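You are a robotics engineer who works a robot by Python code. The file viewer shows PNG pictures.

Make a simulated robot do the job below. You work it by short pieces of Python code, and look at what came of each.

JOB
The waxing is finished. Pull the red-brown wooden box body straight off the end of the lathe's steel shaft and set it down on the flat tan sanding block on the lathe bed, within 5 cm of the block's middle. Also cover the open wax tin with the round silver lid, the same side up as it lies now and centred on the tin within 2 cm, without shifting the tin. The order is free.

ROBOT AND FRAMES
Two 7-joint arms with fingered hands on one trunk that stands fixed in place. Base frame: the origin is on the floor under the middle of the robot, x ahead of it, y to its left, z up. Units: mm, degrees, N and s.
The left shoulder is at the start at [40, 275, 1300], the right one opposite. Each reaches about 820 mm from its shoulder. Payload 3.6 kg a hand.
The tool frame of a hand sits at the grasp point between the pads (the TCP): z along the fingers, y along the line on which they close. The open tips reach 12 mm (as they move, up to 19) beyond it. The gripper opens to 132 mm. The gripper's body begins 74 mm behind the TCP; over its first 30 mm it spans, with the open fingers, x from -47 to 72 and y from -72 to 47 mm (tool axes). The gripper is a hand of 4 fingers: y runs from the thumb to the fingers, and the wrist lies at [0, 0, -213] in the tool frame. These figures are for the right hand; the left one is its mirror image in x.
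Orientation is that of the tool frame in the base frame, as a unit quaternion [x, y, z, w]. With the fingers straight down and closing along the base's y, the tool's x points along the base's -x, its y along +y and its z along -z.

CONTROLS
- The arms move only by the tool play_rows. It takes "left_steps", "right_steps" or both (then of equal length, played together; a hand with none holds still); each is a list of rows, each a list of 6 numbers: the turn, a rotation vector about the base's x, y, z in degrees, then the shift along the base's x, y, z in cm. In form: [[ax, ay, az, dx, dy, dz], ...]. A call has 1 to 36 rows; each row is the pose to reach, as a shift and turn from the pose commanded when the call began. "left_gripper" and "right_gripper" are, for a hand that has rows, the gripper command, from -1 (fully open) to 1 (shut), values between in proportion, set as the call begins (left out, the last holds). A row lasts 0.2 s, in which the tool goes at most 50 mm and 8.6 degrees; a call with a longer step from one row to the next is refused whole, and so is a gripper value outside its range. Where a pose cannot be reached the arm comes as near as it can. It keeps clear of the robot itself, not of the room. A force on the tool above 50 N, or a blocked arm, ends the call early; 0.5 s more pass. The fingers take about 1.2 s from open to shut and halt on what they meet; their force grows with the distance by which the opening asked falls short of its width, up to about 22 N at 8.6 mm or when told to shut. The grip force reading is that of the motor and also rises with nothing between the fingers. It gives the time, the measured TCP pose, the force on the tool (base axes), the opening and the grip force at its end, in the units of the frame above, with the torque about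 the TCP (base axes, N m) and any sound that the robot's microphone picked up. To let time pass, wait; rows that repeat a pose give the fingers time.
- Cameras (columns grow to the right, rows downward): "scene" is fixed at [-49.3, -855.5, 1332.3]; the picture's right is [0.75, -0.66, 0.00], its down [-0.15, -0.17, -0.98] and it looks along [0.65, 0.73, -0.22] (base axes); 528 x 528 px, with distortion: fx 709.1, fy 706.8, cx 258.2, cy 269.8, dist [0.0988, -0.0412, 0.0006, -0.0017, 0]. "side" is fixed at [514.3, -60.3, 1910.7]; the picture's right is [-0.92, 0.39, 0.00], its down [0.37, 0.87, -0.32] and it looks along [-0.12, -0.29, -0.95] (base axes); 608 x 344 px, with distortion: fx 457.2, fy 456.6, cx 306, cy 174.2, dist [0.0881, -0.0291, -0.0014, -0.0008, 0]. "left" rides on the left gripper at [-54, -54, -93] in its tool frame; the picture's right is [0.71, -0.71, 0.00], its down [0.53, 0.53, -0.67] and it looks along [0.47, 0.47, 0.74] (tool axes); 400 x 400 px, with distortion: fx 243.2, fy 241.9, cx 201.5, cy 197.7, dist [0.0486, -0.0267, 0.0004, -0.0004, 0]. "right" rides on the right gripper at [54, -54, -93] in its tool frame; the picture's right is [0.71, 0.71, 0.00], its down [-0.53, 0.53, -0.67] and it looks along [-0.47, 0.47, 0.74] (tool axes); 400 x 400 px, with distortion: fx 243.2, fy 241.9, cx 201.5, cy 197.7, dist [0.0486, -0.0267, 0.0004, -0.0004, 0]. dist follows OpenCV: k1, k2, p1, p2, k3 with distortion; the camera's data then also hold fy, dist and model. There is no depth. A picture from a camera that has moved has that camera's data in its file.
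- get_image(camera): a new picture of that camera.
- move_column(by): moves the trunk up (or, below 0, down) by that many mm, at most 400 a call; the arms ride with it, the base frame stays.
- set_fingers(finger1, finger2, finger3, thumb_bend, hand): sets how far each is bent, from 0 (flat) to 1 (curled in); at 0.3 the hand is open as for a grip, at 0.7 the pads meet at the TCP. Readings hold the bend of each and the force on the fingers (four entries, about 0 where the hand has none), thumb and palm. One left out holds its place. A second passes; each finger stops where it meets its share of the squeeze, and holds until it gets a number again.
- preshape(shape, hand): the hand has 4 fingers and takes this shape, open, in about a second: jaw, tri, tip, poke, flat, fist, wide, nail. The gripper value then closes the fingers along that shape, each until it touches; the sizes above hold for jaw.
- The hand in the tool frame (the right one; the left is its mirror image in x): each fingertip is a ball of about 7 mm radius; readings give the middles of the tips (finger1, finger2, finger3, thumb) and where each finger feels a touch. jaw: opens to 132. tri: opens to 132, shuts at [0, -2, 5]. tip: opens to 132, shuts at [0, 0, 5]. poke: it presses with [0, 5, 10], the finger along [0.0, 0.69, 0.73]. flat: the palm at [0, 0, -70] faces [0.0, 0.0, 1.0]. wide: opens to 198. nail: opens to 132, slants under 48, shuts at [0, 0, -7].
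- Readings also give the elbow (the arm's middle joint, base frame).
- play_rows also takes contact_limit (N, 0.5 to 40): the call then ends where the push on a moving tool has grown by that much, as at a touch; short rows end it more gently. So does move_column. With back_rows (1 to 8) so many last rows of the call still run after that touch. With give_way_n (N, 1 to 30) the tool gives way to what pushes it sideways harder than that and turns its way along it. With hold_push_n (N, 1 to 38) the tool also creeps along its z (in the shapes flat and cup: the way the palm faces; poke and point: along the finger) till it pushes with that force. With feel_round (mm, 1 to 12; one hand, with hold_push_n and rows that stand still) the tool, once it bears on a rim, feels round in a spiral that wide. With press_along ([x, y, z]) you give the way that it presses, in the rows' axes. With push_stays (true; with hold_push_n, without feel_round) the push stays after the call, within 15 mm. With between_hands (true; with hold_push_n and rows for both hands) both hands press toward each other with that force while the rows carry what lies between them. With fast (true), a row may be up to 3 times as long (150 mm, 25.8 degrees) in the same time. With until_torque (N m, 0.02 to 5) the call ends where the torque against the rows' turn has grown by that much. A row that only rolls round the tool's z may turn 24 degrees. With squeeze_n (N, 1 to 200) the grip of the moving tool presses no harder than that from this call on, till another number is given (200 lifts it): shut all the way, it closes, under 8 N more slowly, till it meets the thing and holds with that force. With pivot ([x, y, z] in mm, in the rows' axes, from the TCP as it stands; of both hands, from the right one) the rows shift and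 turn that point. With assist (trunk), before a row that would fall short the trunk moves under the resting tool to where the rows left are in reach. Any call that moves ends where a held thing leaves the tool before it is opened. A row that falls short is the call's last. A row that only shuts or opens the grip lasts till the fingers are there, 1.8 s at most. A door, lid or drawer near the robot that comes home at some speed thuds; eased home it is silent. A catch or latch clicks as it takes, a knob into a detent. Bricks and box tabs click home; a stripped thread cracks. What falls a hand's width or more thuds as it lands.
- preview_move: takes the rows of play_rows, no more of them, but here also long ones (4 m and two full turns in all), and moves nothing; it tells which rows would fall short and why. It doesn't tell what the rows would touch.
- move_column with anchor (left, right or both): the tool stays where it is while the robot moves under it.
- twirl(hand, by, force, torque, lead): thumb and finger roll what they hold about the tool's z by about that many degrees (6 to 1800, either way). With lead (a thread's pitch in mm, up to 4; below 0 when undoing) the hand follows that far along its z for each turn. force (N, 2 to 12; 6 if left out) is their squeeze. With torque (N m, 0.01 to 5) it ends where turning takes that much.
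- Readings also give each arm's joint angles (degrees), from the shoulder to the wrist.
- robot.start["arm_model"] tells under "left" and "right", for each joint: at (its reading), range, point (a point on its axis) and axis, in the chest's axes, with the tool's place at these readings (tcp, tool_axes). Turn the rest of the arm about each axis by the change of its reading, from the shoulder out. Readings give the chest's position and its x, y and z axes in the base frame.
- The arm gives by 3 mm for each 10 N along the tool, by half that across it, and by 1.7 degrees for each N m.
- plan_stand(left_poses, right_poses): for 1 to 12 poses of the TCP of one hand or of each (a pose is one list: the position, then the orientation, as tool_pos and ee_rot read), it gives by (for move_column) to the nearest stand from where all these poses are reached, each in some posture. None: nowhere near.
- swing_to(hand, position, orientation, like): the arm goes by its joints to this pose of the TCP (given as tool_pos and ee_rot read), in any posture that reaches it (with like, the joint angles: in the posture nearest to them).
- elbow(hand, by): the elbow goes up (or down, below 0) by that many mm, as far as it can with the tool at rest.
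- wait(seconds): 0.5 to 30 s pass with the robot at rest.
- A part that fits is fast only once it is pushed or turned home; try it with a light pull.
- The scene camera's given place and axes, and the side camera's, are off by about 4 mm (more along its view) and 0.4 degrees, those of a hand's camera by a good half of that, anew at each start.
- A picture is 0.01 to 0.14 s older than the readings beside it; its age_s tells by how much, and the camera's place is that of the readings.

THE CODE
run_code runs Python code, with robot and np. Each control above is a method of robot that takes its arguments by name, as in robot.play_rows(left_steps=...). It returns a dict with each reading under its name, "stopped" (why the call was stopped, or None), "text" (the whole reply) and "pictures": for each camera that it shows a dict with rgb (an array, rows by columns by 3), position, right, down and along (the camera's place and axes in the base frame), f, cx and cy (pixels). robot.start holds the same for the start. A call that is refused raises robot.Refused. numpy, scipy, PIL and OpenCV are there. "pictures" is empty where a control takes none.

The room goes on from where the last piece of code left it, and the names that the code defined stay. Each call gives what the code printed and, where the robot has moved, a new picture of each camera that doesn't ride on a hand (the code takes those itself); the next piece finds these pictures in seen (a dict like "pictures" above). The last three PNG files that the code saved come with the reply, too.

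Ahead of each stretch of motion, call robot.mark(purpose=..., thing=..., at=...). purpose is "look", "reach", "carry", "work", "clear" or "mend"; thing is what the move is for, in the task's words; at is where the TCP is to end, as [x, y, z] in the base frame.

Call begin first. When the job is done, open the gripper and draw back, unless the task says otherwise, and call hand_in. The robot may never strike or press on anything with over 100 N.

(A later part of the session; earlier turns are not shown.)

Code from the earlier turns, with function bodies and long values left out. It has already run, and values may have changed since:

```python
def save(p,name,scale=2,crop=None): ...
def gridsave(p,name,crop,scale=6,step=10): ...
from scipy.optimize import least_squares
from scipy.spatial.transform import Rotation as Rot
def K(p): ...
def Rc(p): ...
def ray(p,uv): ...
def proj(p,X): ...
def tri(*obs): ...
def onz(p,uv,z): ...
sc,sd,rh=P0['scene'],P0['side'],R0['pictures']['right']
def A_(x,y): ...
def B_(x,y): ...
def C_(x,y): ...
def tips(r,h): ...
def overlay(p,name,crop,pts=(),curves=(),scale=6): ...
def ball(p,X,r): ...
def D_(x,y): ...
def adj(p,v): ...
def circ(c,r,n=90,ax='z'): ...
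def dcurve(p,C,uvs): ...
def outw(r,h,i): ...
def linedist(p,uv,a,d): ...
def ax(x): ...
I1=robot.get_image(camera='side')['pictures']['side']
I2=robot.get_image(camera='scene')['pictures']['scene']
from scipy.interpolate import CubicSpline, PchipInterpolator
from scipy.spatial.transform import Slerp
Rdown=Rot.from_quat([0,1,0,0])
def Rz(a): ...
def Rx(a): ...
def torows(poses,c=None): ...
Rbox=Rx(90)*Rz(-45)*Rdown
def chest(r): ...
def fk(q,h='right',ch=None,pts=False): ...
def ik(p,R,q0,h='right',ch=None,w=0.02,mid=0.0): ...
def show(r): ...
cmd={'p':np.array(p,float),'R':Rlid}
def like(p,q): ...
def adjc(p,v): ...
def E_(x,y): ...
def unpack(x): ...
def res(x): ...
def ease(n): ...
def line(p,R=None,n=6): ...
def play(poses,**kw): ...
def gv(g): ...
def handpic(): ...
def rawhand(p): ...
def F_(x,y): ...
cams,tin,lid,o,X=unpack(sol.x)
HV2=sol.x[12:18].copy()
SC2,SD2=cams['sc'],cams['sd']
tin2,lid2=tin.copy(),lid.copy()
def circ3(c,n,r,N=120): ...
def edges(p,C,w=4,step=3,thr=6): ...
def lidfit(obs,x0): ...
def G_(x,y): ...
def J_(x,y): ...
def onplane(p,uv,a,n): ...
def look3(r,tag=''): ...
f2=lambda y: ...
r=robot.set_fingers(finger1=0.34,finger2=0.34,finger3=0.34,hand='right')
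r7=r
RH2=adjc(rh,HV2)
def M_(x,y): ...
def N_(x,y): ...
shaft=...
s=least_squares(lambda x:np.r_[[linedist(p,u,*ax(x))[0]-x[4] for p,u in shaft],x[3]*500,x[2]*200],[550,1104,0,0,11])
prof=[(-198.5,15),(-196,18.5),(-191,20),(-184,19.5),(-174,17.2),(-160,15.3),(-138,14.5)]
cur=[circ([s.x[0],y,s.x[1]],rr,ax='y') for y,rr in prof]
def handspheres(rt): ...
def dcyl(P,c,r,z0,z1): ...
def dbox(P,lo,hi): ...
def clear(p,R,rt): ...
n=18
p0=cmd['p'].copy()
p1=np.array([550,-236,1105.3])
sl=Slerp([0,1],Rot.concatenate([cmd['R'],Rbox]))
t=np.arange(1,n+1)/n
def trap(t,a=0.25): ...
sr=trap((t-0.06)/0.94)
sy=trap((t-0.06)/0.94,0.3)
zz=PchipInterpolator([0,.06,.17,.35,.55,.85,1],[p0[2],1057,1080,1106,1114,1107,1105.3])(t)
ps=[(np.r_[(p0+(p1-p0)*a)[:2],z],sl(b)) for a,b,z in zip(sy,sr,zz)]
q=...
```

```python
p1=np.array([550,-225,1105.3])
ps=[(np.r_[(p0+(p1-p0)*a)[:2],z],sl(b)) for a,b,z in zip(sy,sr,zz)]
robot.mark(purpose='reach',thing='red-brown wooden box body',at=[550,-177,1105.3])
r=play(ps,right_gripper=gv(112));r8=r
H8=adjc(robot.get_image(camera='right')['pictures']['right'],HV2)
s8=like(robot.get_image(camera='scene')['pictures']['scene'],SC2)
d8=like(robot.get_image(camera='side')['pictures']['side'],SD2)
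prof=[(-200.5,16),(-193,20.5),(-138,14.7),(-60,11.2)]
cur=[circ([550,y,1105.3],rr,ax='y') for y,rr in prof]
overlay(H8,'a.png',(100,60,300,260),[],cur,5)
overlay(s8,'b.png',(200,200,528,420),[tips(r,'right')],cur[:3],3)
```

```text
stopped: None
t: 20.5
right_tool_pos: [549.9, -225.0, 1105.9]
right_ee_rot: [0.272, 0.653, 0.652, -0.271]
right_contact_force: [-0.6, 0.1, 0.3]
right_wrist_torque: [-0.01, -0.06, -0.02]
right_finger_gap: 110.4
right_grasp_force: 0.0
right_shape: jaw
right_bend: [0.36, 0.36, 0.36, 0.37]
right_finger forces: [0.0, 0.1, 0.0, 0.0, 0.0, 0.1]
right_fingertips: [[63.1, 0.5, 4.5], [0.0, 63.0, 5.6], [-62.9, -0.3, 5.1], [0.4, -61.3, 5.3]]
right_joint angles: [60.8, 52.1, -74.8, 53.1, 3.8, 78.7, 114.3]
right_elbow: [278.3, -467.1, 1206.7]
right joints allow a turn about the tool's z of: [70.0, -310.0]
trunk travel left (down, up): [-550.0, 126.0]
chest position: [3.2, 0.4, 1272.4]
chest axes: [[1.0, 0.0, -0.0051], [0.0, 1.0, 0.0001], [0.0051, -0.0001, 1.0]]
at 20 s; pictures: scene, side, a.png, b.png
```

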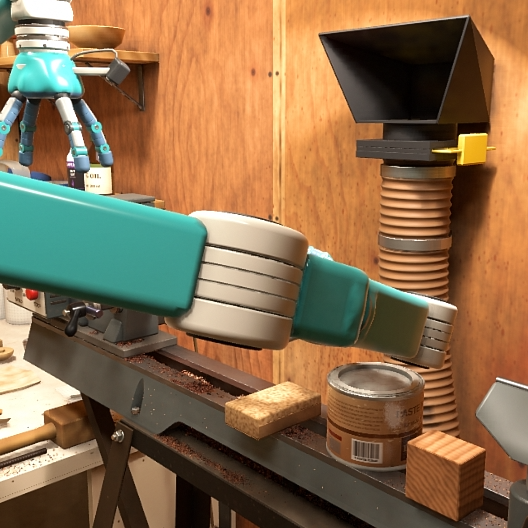

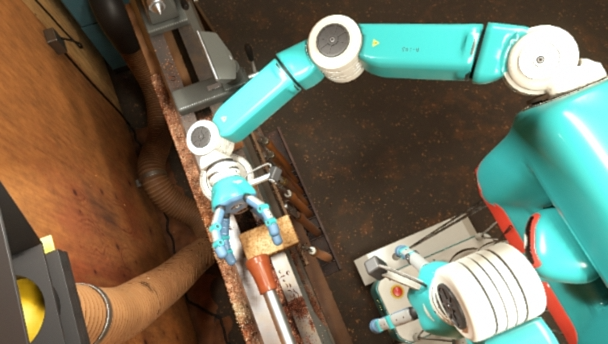

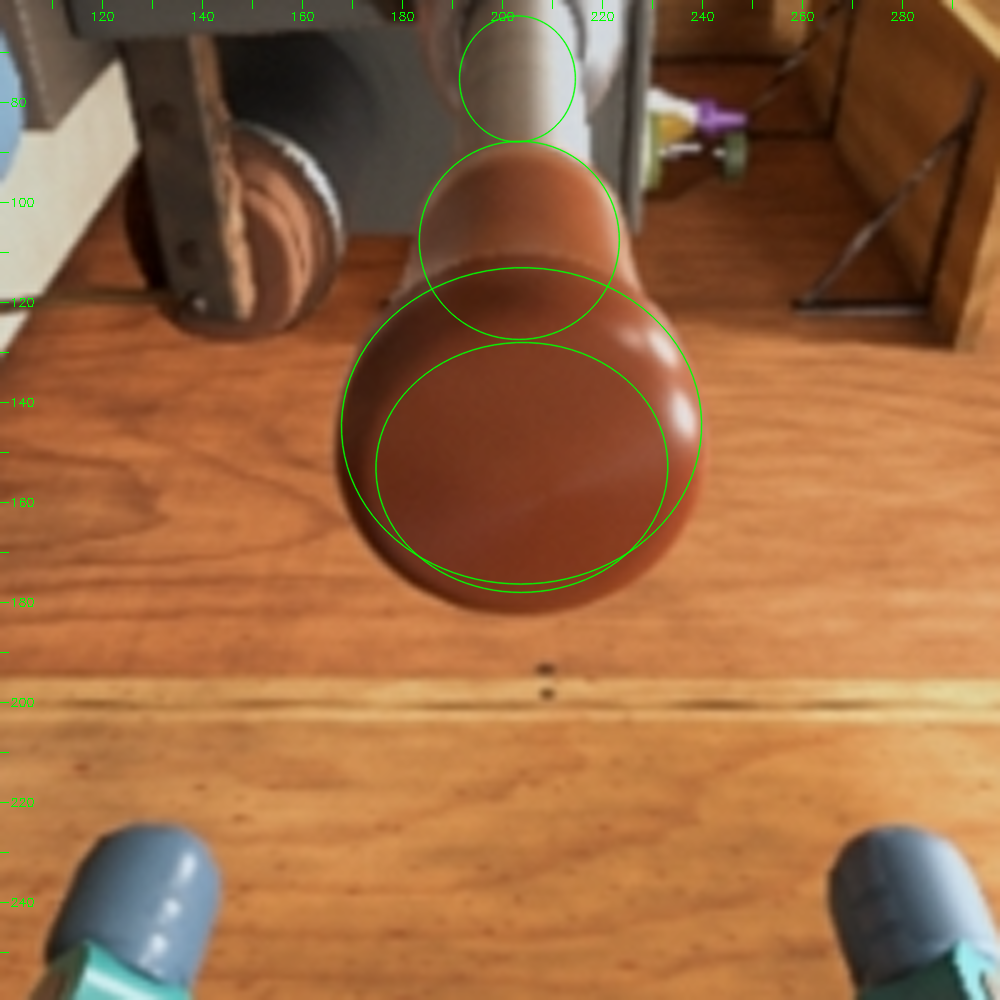

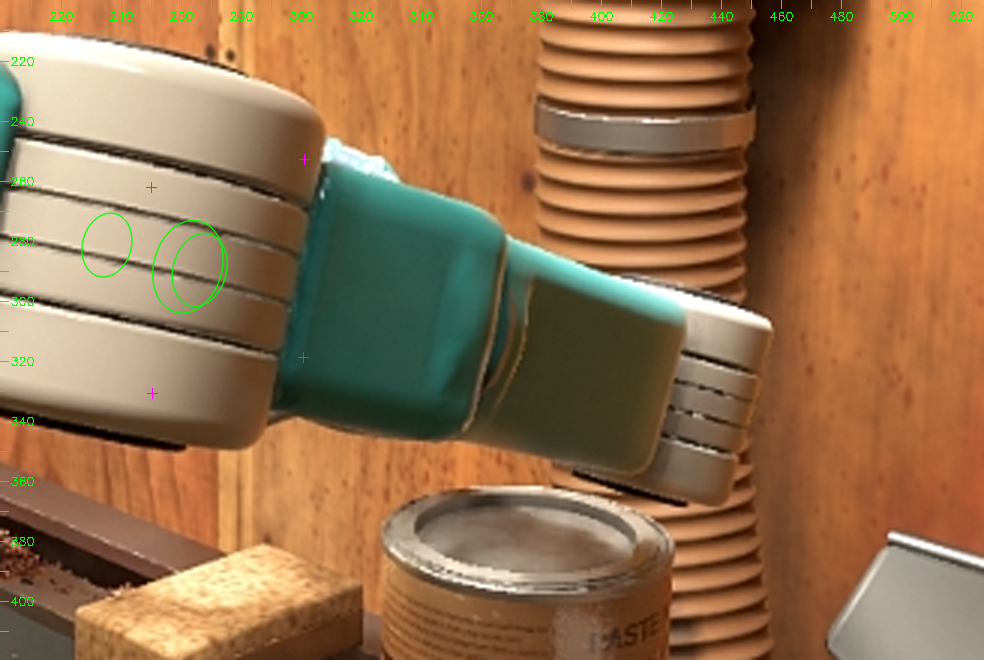

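```python
robot.mark(purpose='reach',thing='red-brown wooden box body',at=[550.5,-176,1105])
r=play(line([550.5,-176,1105],n=5),right_gripper=gv(64))
H9a=adjc(robot.get_image(camera='right')['pictures']['right'],HV2);r9a=r
overlay(H9a,'b.png',(80,60,320,320),[tips(r,'right')],cur,4)
if not r['stopped'] and np.linalg.norm(r['right_contact_force'])<3:
    r=play([(cmd['p'],cmd['R'])],right_gripper=1,squeeze_n=20)
r9=r
H9=adjc(robot.get_image(camera='right')['pictures']['right'],HV2)
overlay(H9,'a.png',(80,60,320,320),[tips(r,'right')],cur,4)
```

```text
stopped: None
t: 21.9
right_tool_pos: [550.5, -175.3, 1106.0]
right_ee_rot: [0.272, 0.653, 0.652, -0.272]
right_contact_force: [0.5, -0.5, 0.3]
right_wrist_torque: [0.01, -0.03, -0.02]
right_finger_gap: 62.8
right_grasp_force: 0.1
right_shape: jaw
right_bend: [0.53, 0.53, 0.53, 0.49]
right_finger forces: [0.0, 0.1, 0.0, 0.1, 0.0, 0.0]
right_fingertips: [[34.9, 0.3, 4.7], [0.2, 34.0, 4.5], [-35.0, -0.2, 5.2], [0.1, -39.9, 5.2]]
right_joint angles: [62.1, 50.0, -76.1, 58.5, 4.7, 71.1, 113.5]
right_elbow: [289.4, -456.7, 1212.0]
right joints allow a turn about the tool's z of: [70.0, -310.0]
trunk travel left (down, up): [-550.0, 126.0]
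chest position: [2.6, 0.7, 1273.9]
chest axes: [[1.0, 0.0, -0.005], [0.0, 1.0, 0.0], [0.005, 0.0, 1.0]]
stopped: None
t: 23.7
right_tool_pos: [550.4, -174.5, 1106.2]
right_ee_rot: [0.272, 0.653, 0.652, -0.272]
right_contact_force: [0.4, 2.1, 0.3]
right_mean force: [0.01, 0.49, 0.0]
right_wrist_torque: [0.03, -0.02, 0.0]
right_finger_gap: 31.2
right_grasp_force: 20.3
right_shape: jaw
right_bend: [0.62, 0.63, 0.62, 0.6]
right_finger forces: [17.1, 18.8, 17.2, 0.1, 19.6, 0.1]
right_fingertips: [[20.0, 0.7, 4.6], [0.5, 18.9, 4.9], [-21.6, -0.2, 4.1], [-0.2, -22.6, 4.7]]
right_touch: [[16.4, 0.4, 4.0], [-0.2, 15.8, 4.6], [-16.5, -0.4, 3.5], [0.2, -19.4, 4.0]]
right_joint angles: [62.2, 49.9, -76.1, 58.5, 4.7, 70.9, 113.5]
right_elbow: [286.0, -453.9, 1206.9]
right joints allow a turn about the tool's z of: [70.0, -310.0]
trunk travel left (down, up): [-550.0, 126.0]
chest position: [2.6, 1.0, 1273.7]
chest axes: [[1.0, 0.0, -0.005], [0.0, 1.0, -0.0003], [0.005, 0.0003, 1.0]]
at 24 s; pictures: scene, side, b.png, a.png
```

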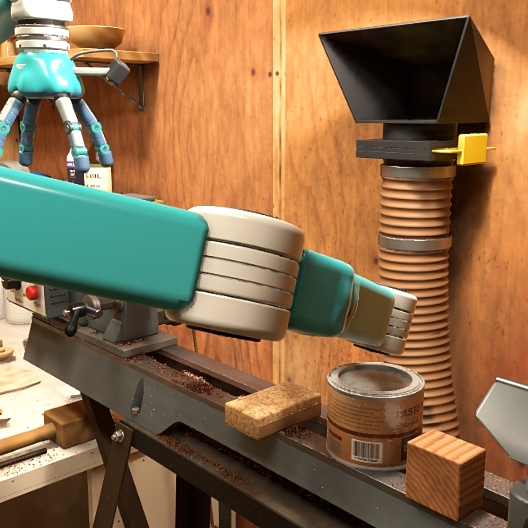

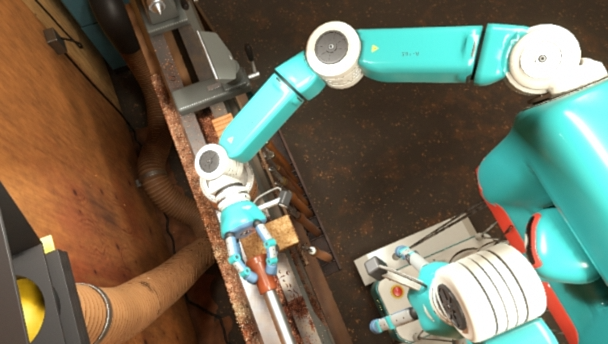

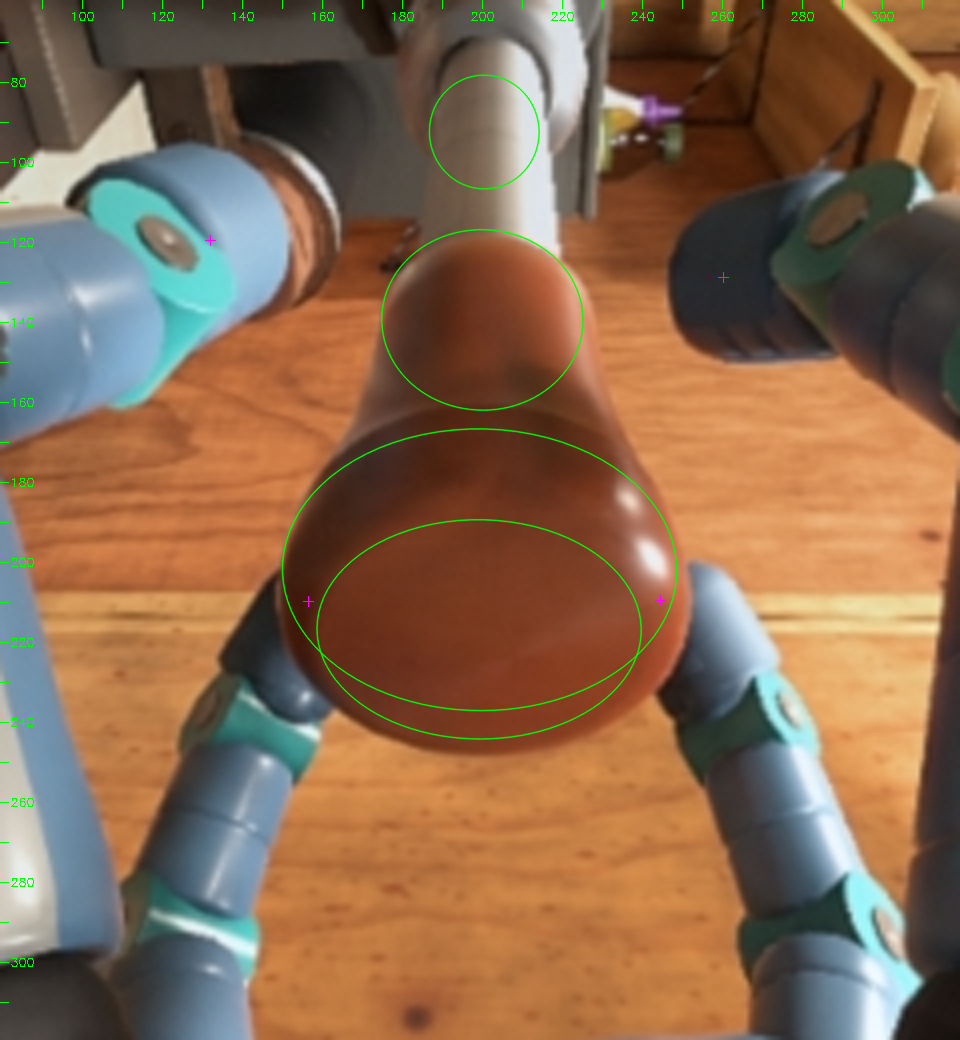

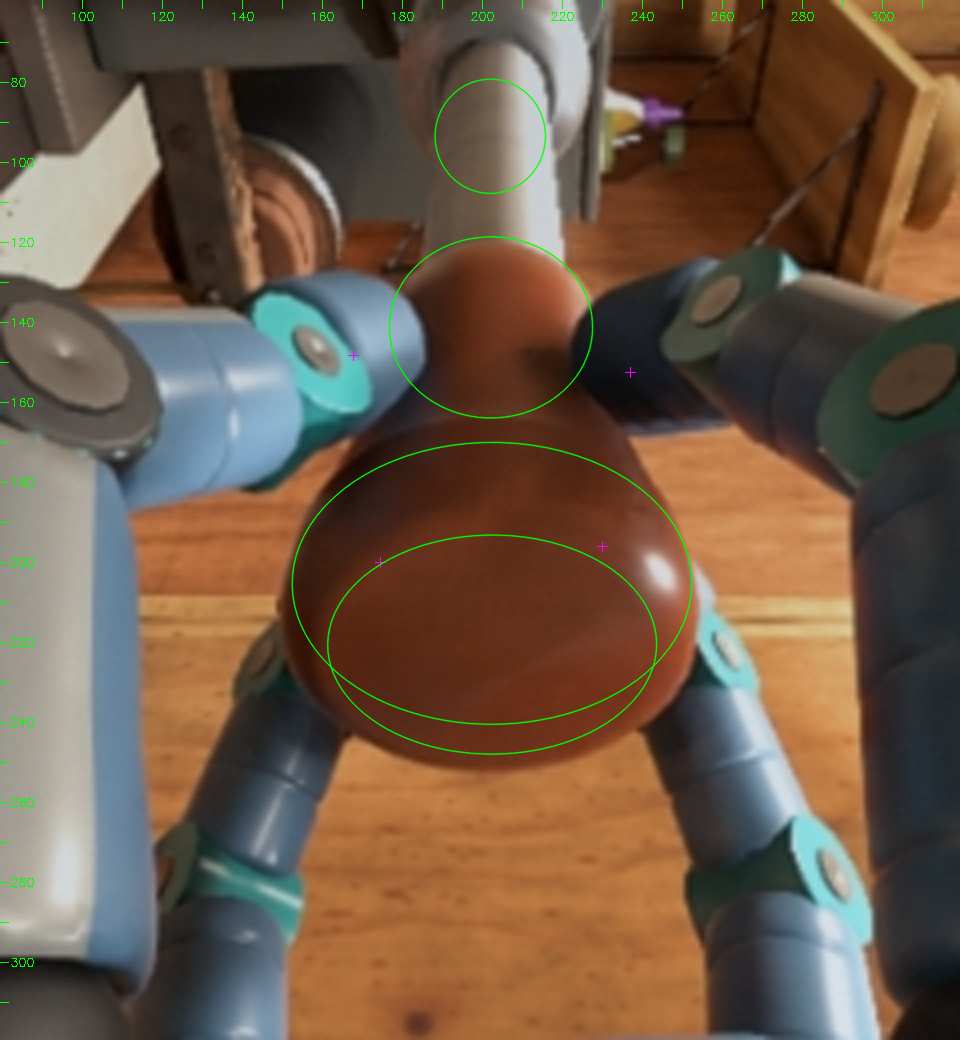

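```python
robot.mark(purpose='work',thing='red-brown wooden box body',at=[550.5,-244,1105])
r=play(line([550.5,-244,1105],n=10),contact_limit=32);r10=r
H10=adjc(robot.get_image(camera='right')['pictures']['right'],HV2)
d10=like(robot.get_image(camera='side')['pictures']['side'],SD2)
overlay(H10,'a.png',(80,40,320,300),[],[],4)
overlay(d10,'b.png',(190,170,330,330),[],[],6)
```

```text
stopped: None
t: 27.2
right_tool_pos: [552.2, -244.6, 1105.9]
right_ee_rot: [0.272, 0.653, 0.652, -0.273]
right_contact_force: [-0.9, 0.4, 0.6]
right_wrist_torque: [0.02, 0.03, 0.03]
right_finger_gap: 30.9
right_grasp_force: 20.4
right_shape: jaw
right_bend: [0.62, 0.63, 0.62, 0.6]
right_finger forces: [17.3, 17.7, 17.4, 0.0, 18.7, 0.1]
right_fingertips: [[20.0, 0.7, 4.6], [0.5, 18.9, 4.9], [-20.6, -0.3, 6.6], [-0.2, -22.6, 4.7]]
right_touch: [[17.6, -0.3, 3.5], [-0.1, 16.0, 4.9], [-16.8, -0.6, 3.3], [-0.7, -19.0, 4.1]]
right_joint angles: [60.9, 52.1, -75.7, 49.2, 4.3, 82.6, 114.0]
right_elbow: [279.5, -464.5, 1209.5]
right joints allow a turn about the tool's z of: [70.0, -310.0]
trunk travel left (down, up): [-550.0, 126.0]
chest position: [2.6, 0.6, 1273.7]
chest axes: [[1.0, 0.0, -0.005], [0.0, 1.0, 0.0001], [0.005, -0.0001, 1.0]]
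heard: pop
at 27 s; pictures: scene, side, a.png, b.png
```

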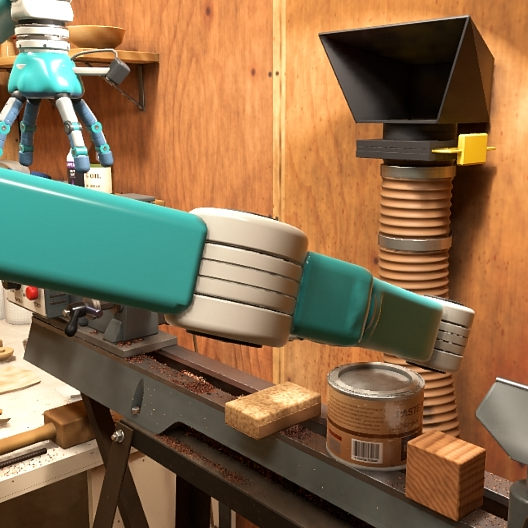

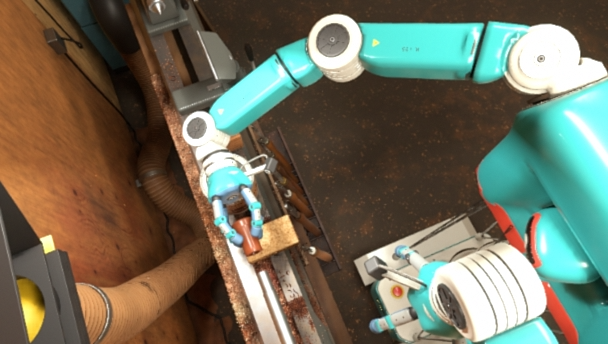

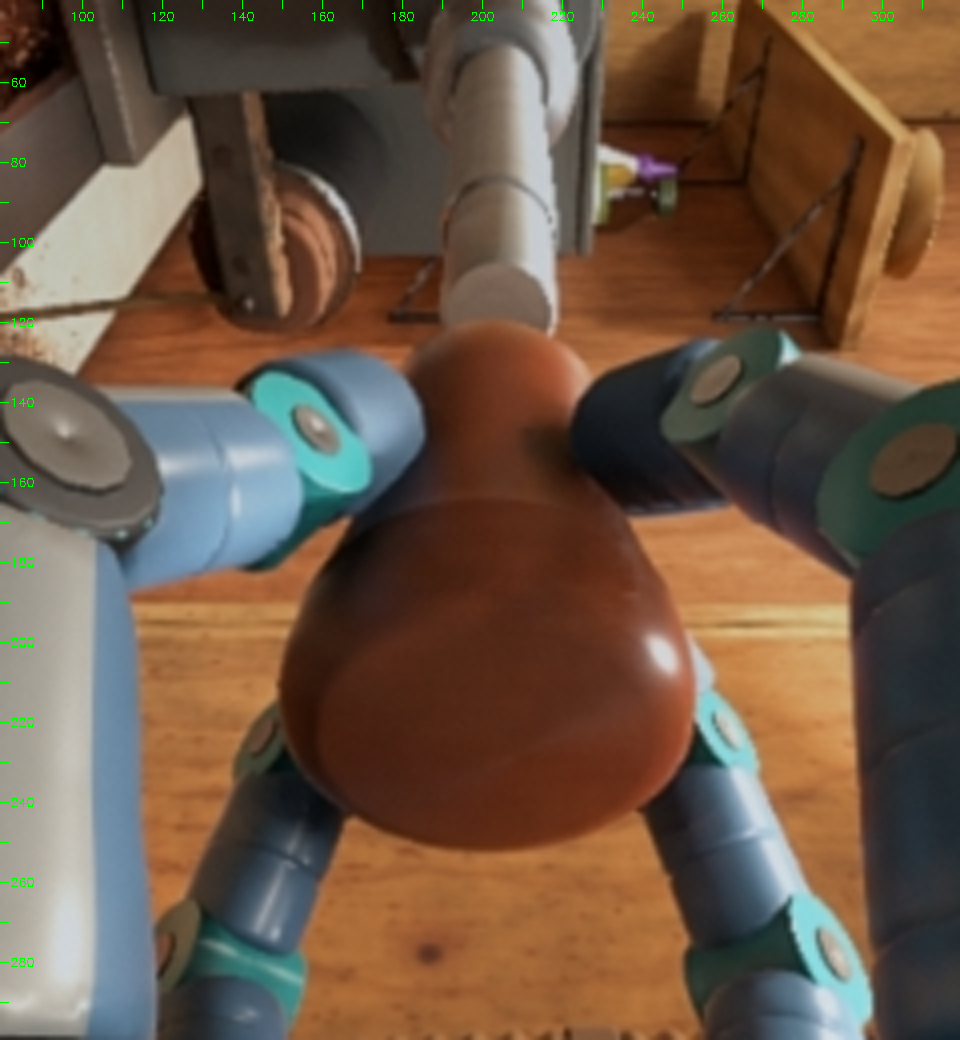

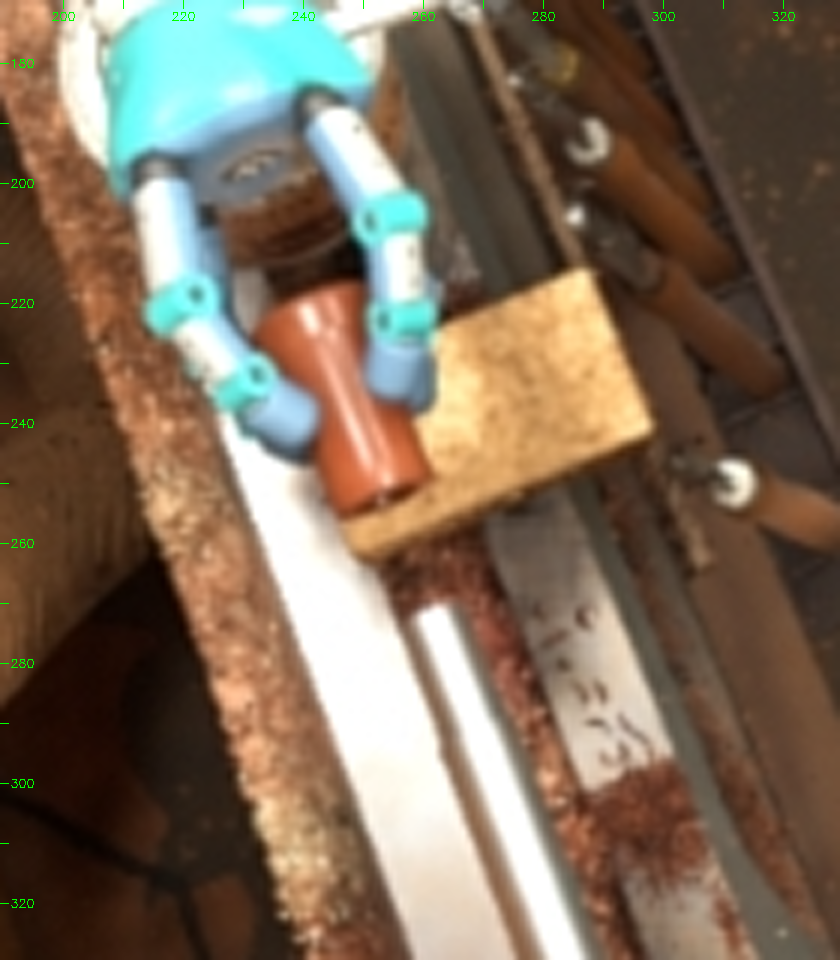

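```python
Rset=Rz(-22)*Rdown
n=17;t=np.arange(1,n+1)/n
p0=cmd['p'].copy();p1=np.array([519,-248.5,1026]);sl=Slerp([0,1],Rot.concatenate([cmd['R'],Rset]))
sr=trap(t/0.9,0.2);sxy=trap(t/0.85,0.3);sz=trap((t-0.3)/0.7,0.4)
ps=[(np.r_[(p0+(p1-p0)*a)[:2],p0[2]+(p1[2]-p0[2])*c],sl(b)) for a,b,c in zip(sxy,sr,sz)]
q=np.array(r10['right_joint angles']);prev=cmd['R'];ok=True
for p,R in ps:
    q,e=ik(p,R,q,mid=0.3);c=clear(p,R,22);c.pop('box');ok&=min(c.values())>6
    print(p.round(),{k:int(v) for k,v in c.items()},q.round(),round(np.degrees((R*prev.inv()).magnitude()),1));prev=R
pv=robot.preview_move(right_steps=torows(ps+[([519,-248.5,1012],Rset),([519,-248.5,1090],Rset)]))['text'];print(pv)
if ok and pv.startswith('every'):
    robot.mark(purpose='carry',thing='red-brown wooden box body',at=[519,-248.5,1015])
    r=play(ps);r11=r
    H11=adjc(robot.get_image(camera='right')['pictures']['right'],HV2)
    s11=like(robot.get_image(camera='scene')['pictures']['scene'],SC2)
    tp=np.array(r['right_tool_pos']);Rm=Rot.from_quat(r['right_ee_rot'])
    cur=[tp+Rm.apply(circ([0,-1.5,z],rr)) for z,rr in [(37,14.7),(-21,20.5)]]
    blk=X[[0,1,3,2,0]]
    overlay(H11,'a.png',(60,0,340,280),[],cur+[blk],3)
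    overlay(s11,'b.png',(210,300,340,450),[],cur+[blk],7)
```

```text
[ 550. -244. 1105.] {'tin': 20, 'block': 72, 'shaft': 51, 'rest': 57} [ 61.  52. -76.  50.   4.  82. 114.] 1.2
[ 549. -244. 1105.] {'tin': 32, 'block': 74, 'shaft': 50, 'rest': 59} [ 63.  54. -77.  51.   1.  81. 114.] 3.7
[ 547. -244. 1105.] {'tin': 40, 'block': 79, 'shaft': 48, 'rest': 68} [ 66.  56. -80.  54.  -3.  79. 115.] 6.2
[ 545. -245. 1105.] {'tin': 44, 'block': 85, 'shaft': 46, 'rest': 84} [ 69.  58. -82.  57.  -8.  76. 117.] 7.5
[ 542. -245. 1105.] {'tin': 45, 'block': 89, 'shaft': 43, 'rest': 105} [ 73.  59. -85.  61. -13.  74. 119.] 7.5
[ 539. -246. 1104.] {'tin': 47, 'block': 91, 'shaft': 41, 'rest': 128} [ 77.  61. -88.  64. -18.  71. 122.] 7.5
[ 535. -246. 1101.] {'tin': 49, 'block': 92, 'shaft': 40, 'rest': 151} [ 81.  62. -91.  68. -24.  69. 125.] 7.5
[ 532. -247. 1095.] {'tin': 50, 'block': 91, 'shaft': 37, 'rest': 173} [ 85.  62. -95.  71. -30.  67. 128.] 7.5
[ 529. -247. 1087.] {'tin': 50, 'block': 84, 'shaft': 30, 'rest': 193} [ 88.  61. -98.  74. -36.  65. 132.] 7.5
[ 526. -247. 1077.] {'tin': 47, 'block': 76, 'shaft': 25, 'rest': 213} [  92.   60. -102.   77.  -42.   63.  136.] 7.5
[ 523. -248. 1066.] {'tin': 43, 'block': 67, 'shaft': 18, 'rest': 232} [  95.   58. -105.   80.  -48.   61.  141.] 7.5
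[ 521. -248. 1055.] {'tin': 41, 'block': 58, 'shaft': 11, 'rest': 235} [  98.   56. -109.   82.  -55.   60.  146.] 7.5
[ 520. -248. 1045.] {'tin': 39, 'block': 50, 'shaft': 6, 'rest': 237} [ 100.   53. -113.   84.  -60.   60.  150.] 6.8
[ 519. -248. 1036.] {'tin': 38, 'block': 43, 'shaft': 11, 'rest': 239} [ 101.   51. -115.   85.  -63.   59.  154.] 4.4
[ 519. -248. 1031.] {'tin': 37, 'block': 38, 'shaft': 14, 'rest': 240} [ 101.   50. -116.   85.  -65.   59.  155.] 2.0
[ 519. -248. 1027.] {'tin': 37, 'block': 35, 'shaft': 15, 'rest': 241} [ 101.   50. -116.   85.  -65.   59.  155.] 0.1
[ 519. -248. 1026.] {'tin': 36, 'block': 34, 'shaft': 16, 'rest': 241} [ 101.   50. -116.   85.  -66.   59.  155.] 0.0
every row is in reach
right fingertips at the last pose, as now bent (base frame): [[500.0, -241.0, 1085.0], [526.0, -231.0, 1085.0], [538.0, -256.0, 1085.0], [511.0, -269.0, 1085.0]]
stopped: None
t: 30.9
right_tool_pos: [520.0, -248.2, 1025.9]
right_ee_rot: [0.191, 0.982, 0.0, -0.001]
right_contact_force: [-0.4, 0.7, 0.3]
right_wrist_torque: [-0.01, -0.01, 0.0]
right_finger_gap: 31.0
right_grasp_force: 20.4
right_shape: jaw
right_bend: [0.62, 0.63, 0.62, 0.6]
right_finger forces: [17.1, 17.7, 17.1, 0.1, 18.8, 0.0]
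right_fingertips: [[20.0, -0.7, 4.6], [0.5, 18.9, 4.9], [-20.6, -0.3, 6.6], [-0.2, -22.6, 4.7]]
right_touch: [[16.5, -0.2, 3.6], [-0.2, 14.9, 3.9], [-16.7, 0.7, 3.5], [0.1, -19.3, 3.7]]
right_joint angles: [102.4, 49.2, -117.9, 85.2, -63.7, 57.7, 154.6]
right_elbow: [315.8, -398.2, 1379.6]
right joints allow a turn about the tool's z of: [30.0, -330.0]
trunk travel left (down, up): [-550.0, 126.0]
chest position: [2.0, 0.6, 1273.3]
chest axes: [[1.0, 0.0, -0.0051], [0.0, 1.0, 0.0001], [0.0051, -0.0001, 1.0]]
at 31 s; pictures: scene, side, a.png, b.png
```

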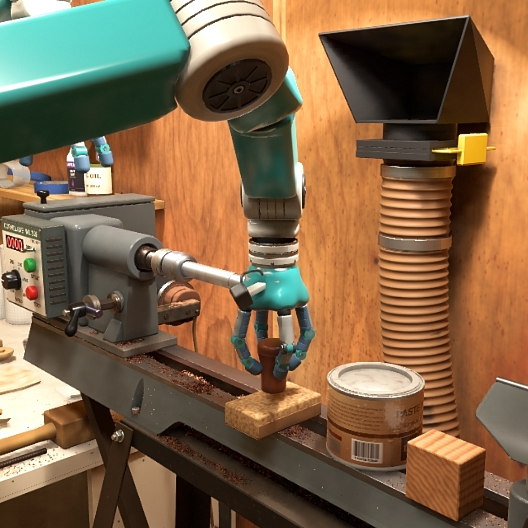

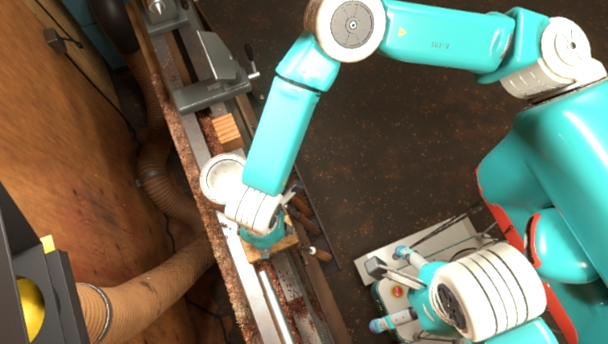

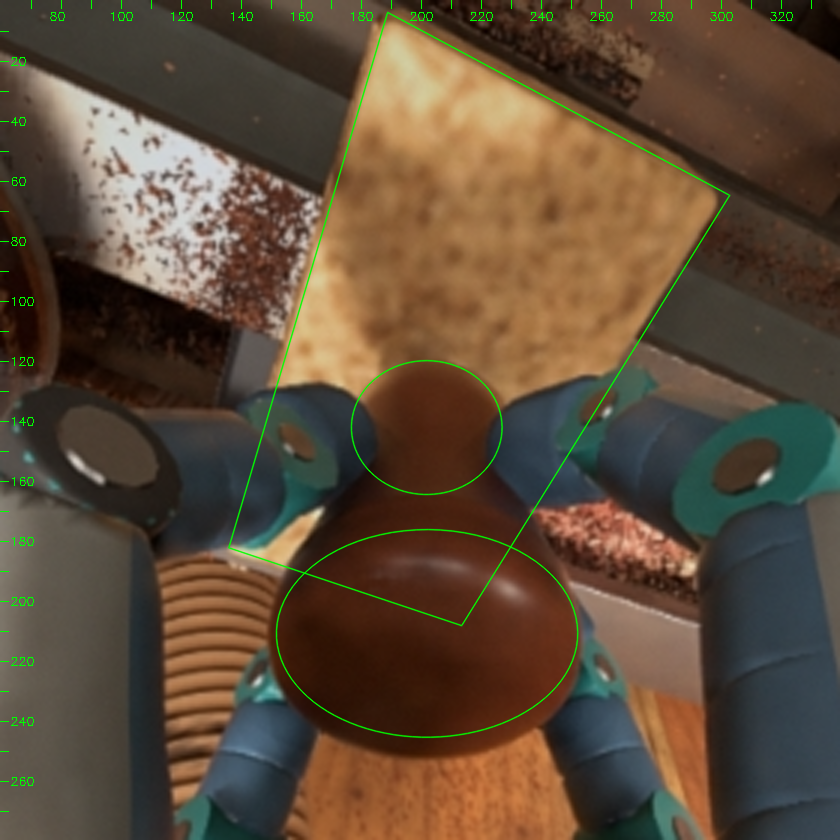

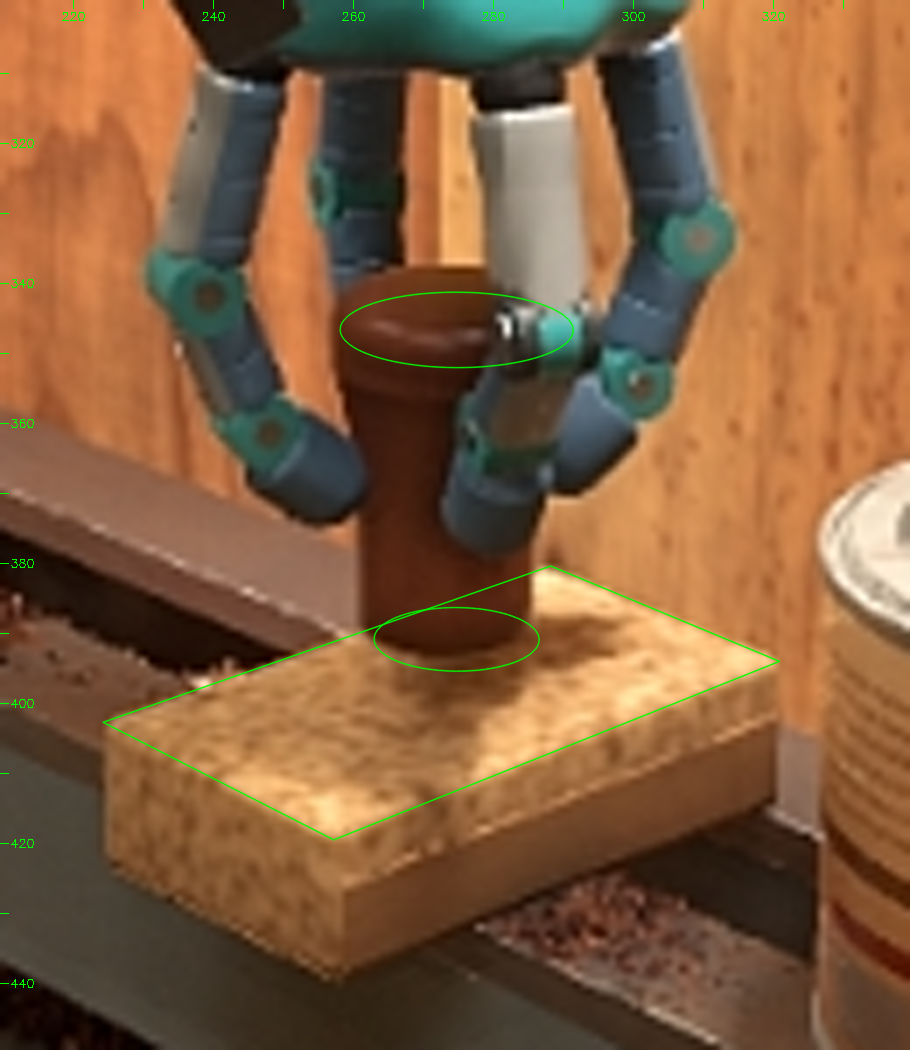

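```python
zs=[1023,1019.5,1016.5,1015,1014,1013,1012,1011,1010,1009,1008]
r=play([([519,-248.5,z],Rset) for z in zs],contact_limit=2.5);r12=r
s12=like(robot.get_image(camera='scene')['pictures']['scene'],SC2)
overlay(s12,'b.png',(210,300,340,450),[],[blk],7)
```

```text
stopped: stopped in row 8 (right hand): the force on the tool changed by as much as was asked; the commanded pose now lies on the row's line, as far along as the tool got
t: 33.0
right_tool_pos: [520.2, -248.8, 1016.0]
right_ee_rot: [0.191, 0.982, 0.0, 0.0]
right_contact_force: [0.3, -0.8, 2.5]
right_wrist_torque: [-0.03, -0.06, -0.02]
right_finger_gap: 31.1
right_grasp_force: 20.5
right_shape: jaw
right_bend: [0.62, 0.63, 0.62, 0.6]
right_finger forces: [17.2, 18.0, 17.6, 0.1, 19.3, 0.1]
right_fingertips: [[20.0, -0.7, 4.6], [0.5, 18.9, 4.9], [-21.2, 0.4, 4.6], [-0.2, -22.6, 4.7]]
right_touch: [[17.6, -0.5, 4.4], [-0.2, 15.0, 3.7], [-16.9, -1.1, 3.8], [0.5, -19.0, 3.9]]
right_joint angles: [101.4, 48.5, -118.1, 84.9, -64.4, 56.5, 155.0]
right_elbow: [316.6, -396.1, 1379.8]
right joints allow a turn about the tool's z of: [30.0, -330.0]
trunk travel left (down, up): [-550.0, 125.0]
chest position: [1.8, 0.7, 1273.3]
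chest axes: [[1.0, 0.0, -0.0049], [0.0, 1.0, 0.0], [0.0049, 0.0, 1.0]]
stopped in row 8 (right hand): the force on the tool changed by as much as was asked; the commanded pose now lies on the row's line, as far along as the tool got
at 33 s; pictures: scene, side, b.png
```

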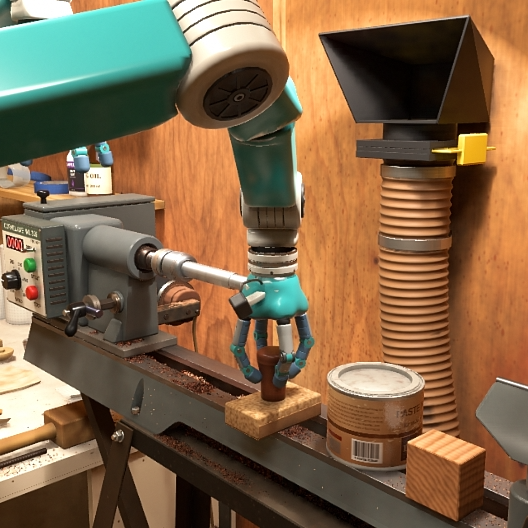

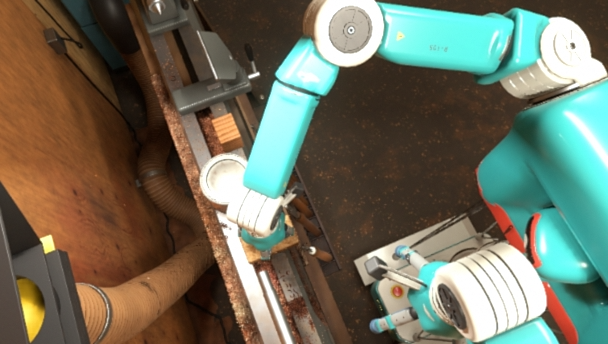

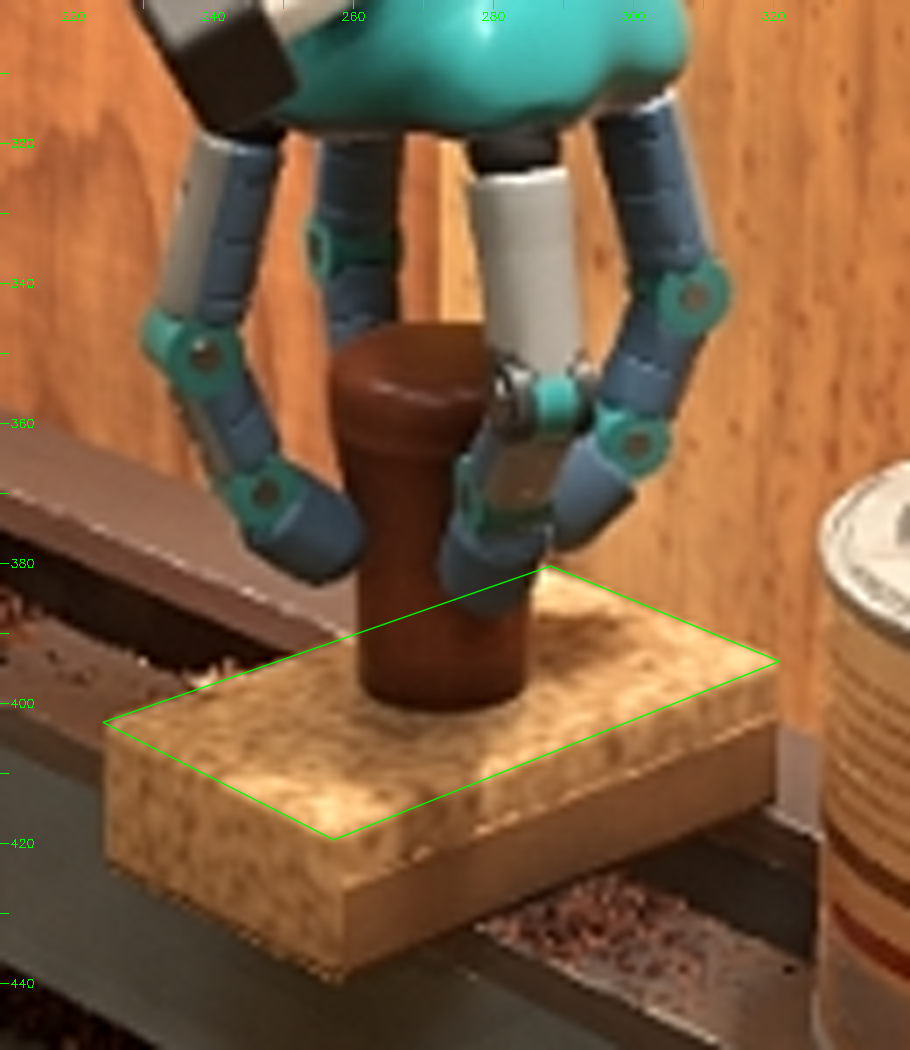

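```python
robot.mark(purpose='clear',thing='red-brown wooden box body',at=[440,-300,1170])
r=play([(cmd['p'],cmd['R'])]*2,right_gripper=gv(68));r13=r
s13=like(robot.get_image(camera='scene')['pictures']['scene'],SC2)
H13=adjc(robot.get_image(camera='right')['pictures']['right'],HV2)
overlay(s13,'b.png',(210,260,340,450),[],[blk],6)
overlay(H13,'a.png',(60,0,340,300),[],[blk],3)
```

```text
stopped: None
t: 34.5
right_tool_pos: [519.9, -249.1, 1013.3]
right_ee_rot: [0.191, 0.982, 0.0, -0.001]
right_contact_force: [-0.3, 0.7, 0.4]
right_mean force: [0.06, -0.01, 1.24]
right_wrist_torque: [0.01, -0.01, 0.01]
right_finger_gap: 67.6
right_grasp_force: 0.1
right_shape: jaw
right_bend: [0.5, 0.5, 0.5, 0.5]
right_finger forces: [0.0, 0.1, 0.0, 0.0, 0.0, 0.0]
right_fingertips: [[39.9, 0.2, 4.9], [-0.3, 40.3, 4.8], [-40.1, -0.1, 4.5], [0.4, -40.7, 4.8]]
right_joint angles: [101.2, 48.4, -118.1, 84.6, -64.3, 56.6, 154.7]
right_elbow: [319.2, -394.4, 1377.0]
right joints allow a turn about the tool's z of: [30.0, -330.0]
trunk travel left (down, up): [-550.0, 125.0]
chest position: [2.0, 0.7, 1273.3]
chest axes: [[1.0, 0.0, -0.0051], [0.0, 1.0, 0.0], [0.0051, 0.0, 1.0]]
at 35 s; pictures: scene, side, b.png, a.png
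```

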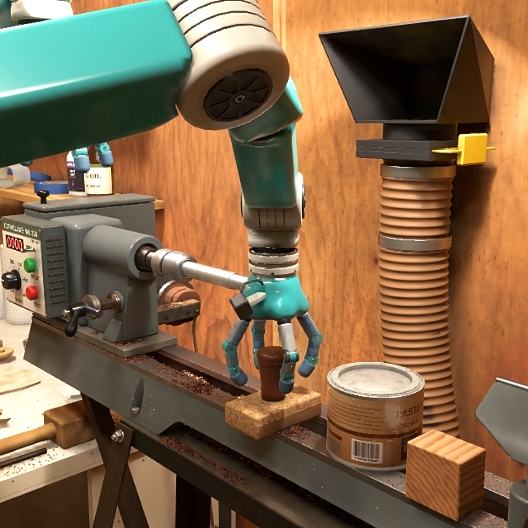

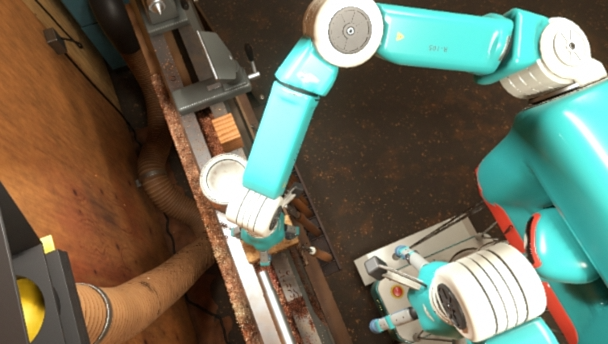

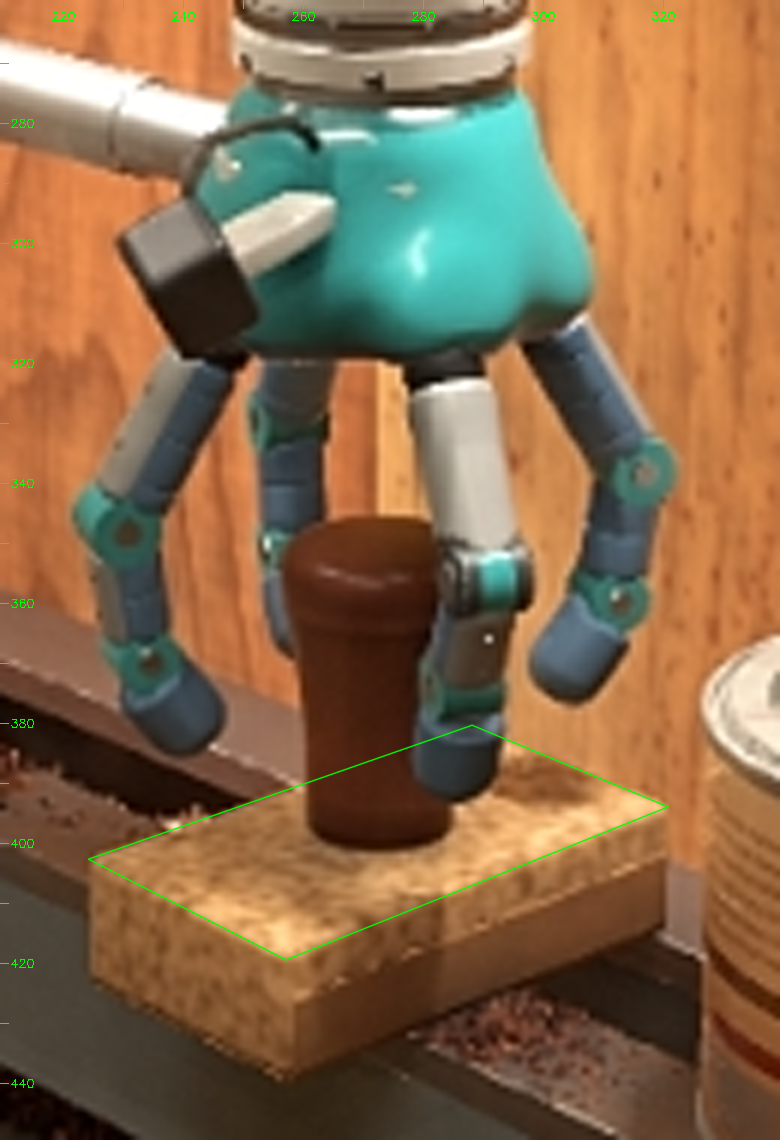

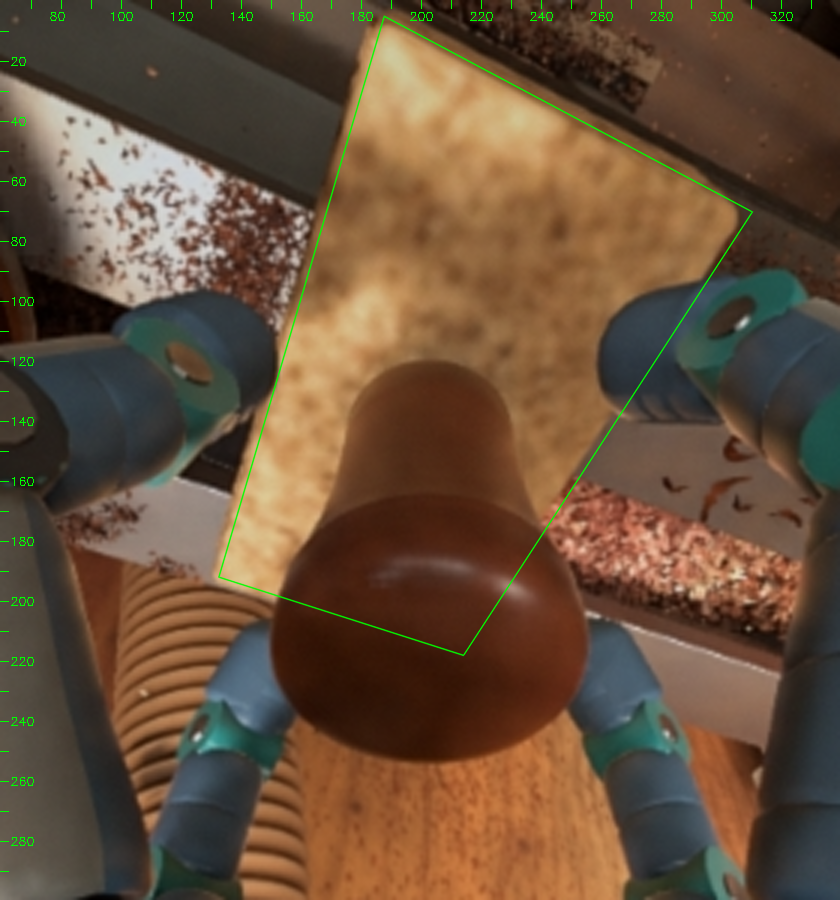

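```python
cmd['p']=np.array(r13['right_tool_pos'],float);cmd['R']=Rset
pts=[(519.9,-249.3,1019),(519.7,-250,1032),(519.3,-251,1049),(518,-253,1067),(513,-260,1085),(505,-270,1102)]
ps=[(np.array(p,float),Rset) for p in pts]
pts2=[(495,-280,1117),(480,-291,1136),(464,-301,1155),(451,-308,1169),(444,-311,1176)]
ps2=[(np.array(p,float),Rset) for p in pts2]
pv=robot.preview_move(right_steps=torows(ps+ps2))['text'];print(pv)
if pv.startswith('every'):
    robot.mark(purpose='clear',thing='red-brown wooden box body',at=[444,-311,1176])
    r=play(ps)
    if not r['stopped']: r=play(ps2,right_gripper=-1)
    s14=like(robot.get_image(camera='scene')['pictures']['scene'],SC2)
    d14=like(robot.get_image(camera='side')['pictures']['side'],SD2)
    H14=adjc(robot.get_image(camera='right')['pictures']['right'],HV2)
    cur=[blk,circ(tin2[:3],tin2[3]),circ(tin2[:3],41)]
    overlay(s14,'a.png',(210,320,500,528),[],cur,4)
    overlay(d14,'b.png',(170,90,320,300),[],cur,5)
    overlay(H14,'c.png',(0,0,400,300),[],[],3)
```

```text
every row is in reach
right fingertips at the last pose, as now bent (base frame): [[406.0, -295.0, 1172.0], [458.0, -273.0, 1172.0], [480.0, -325.0, 1172.0], [428.0, -347.0, 1172.0]]
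stopped: None
t: 36.3
right_tool_pos: [504.1, -269.1, 1103.0]
right_ee_rot: [0.191, 0.982, 0.0, -0.001]
right_contact_force: [0.2, -0.4, -0.2]
right_wrist_torque: [-0.01, 0.03, 0.0]
right_finger_gap: 67.7
right_grasp_force: 0.0
right_shape: jaw
right_bend: [0.5, 0.5, 0.5, 0.5]
right_finger forces: [0.0, 0.1, 0.0, 0.0, 0.0, 0.0]
right_fingertips: [[39.9, 0.2, 4.9], [-0.3, 40.3, 4.8], [-40.1, -0.1, 4.5], [0.4, -40.7, 4.8]]
right_joint angles: [110.3, 57.5, -116.4, 90.8, -61.4, 65.2, 153.2]
right_elbow: [283.0, -424.1, 1425.8]
right joints allow a turn about the tool's z of: [30.0, -330.0]
trunk travel left (down, up): [-550.0, 125.0]
chest position: [2.3, 0.7, 1273.3]
chest axes: [[1.0, 0.0, -0.0053], [0.0, 1.0, 0.0], [0.0053, 0.0, 1.0]]
stopped: None
t: 37.7
right_tool_pos: [442.8, -309.7, 1177.3]
right_ee_rot: [0.191, 0.982, 0.0, 0.0]
right_contact_force: [0.9, -1.0, -0.8]
right_wrist_torque: [-0.02, -0.01, -0.02]
right_finger_gap: 131.9
right_grasp_force: 0.0
right_shape: jaw
right_bend: [0.3, 0.3, 0.3, 0.3]
right_finger forces: [0.0, 0.0, 0.1, 0.0, 0.1, 0.0]
right_fingertips: [[73.6, -0.8, 4.5], [-0.4, 73.2, 6.0], [-72.9, -0.5, 4.7], [0.0, -72.6, 4.5]]
right_joint angles: [120.7, 72.8, -116.6, 104.4, -61.3, 73.4, 154.0]
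right_elbow: [215.4, -477.9, 1461.7]
right joints allow a turn about the tool's z of: [20.0, -330.0]
trunk travel left (down, up): [-550.0, 125.0]
chest position: [1.9, 0.6, 1273.3]
chest axes: [[1.0, 0.0, -0.0049], [0.0, 1.0, 0.0], [0.0049, 0.0, 1.0]]
at 38 s; pictures: scene, side, a.png, b.png, c.png
```

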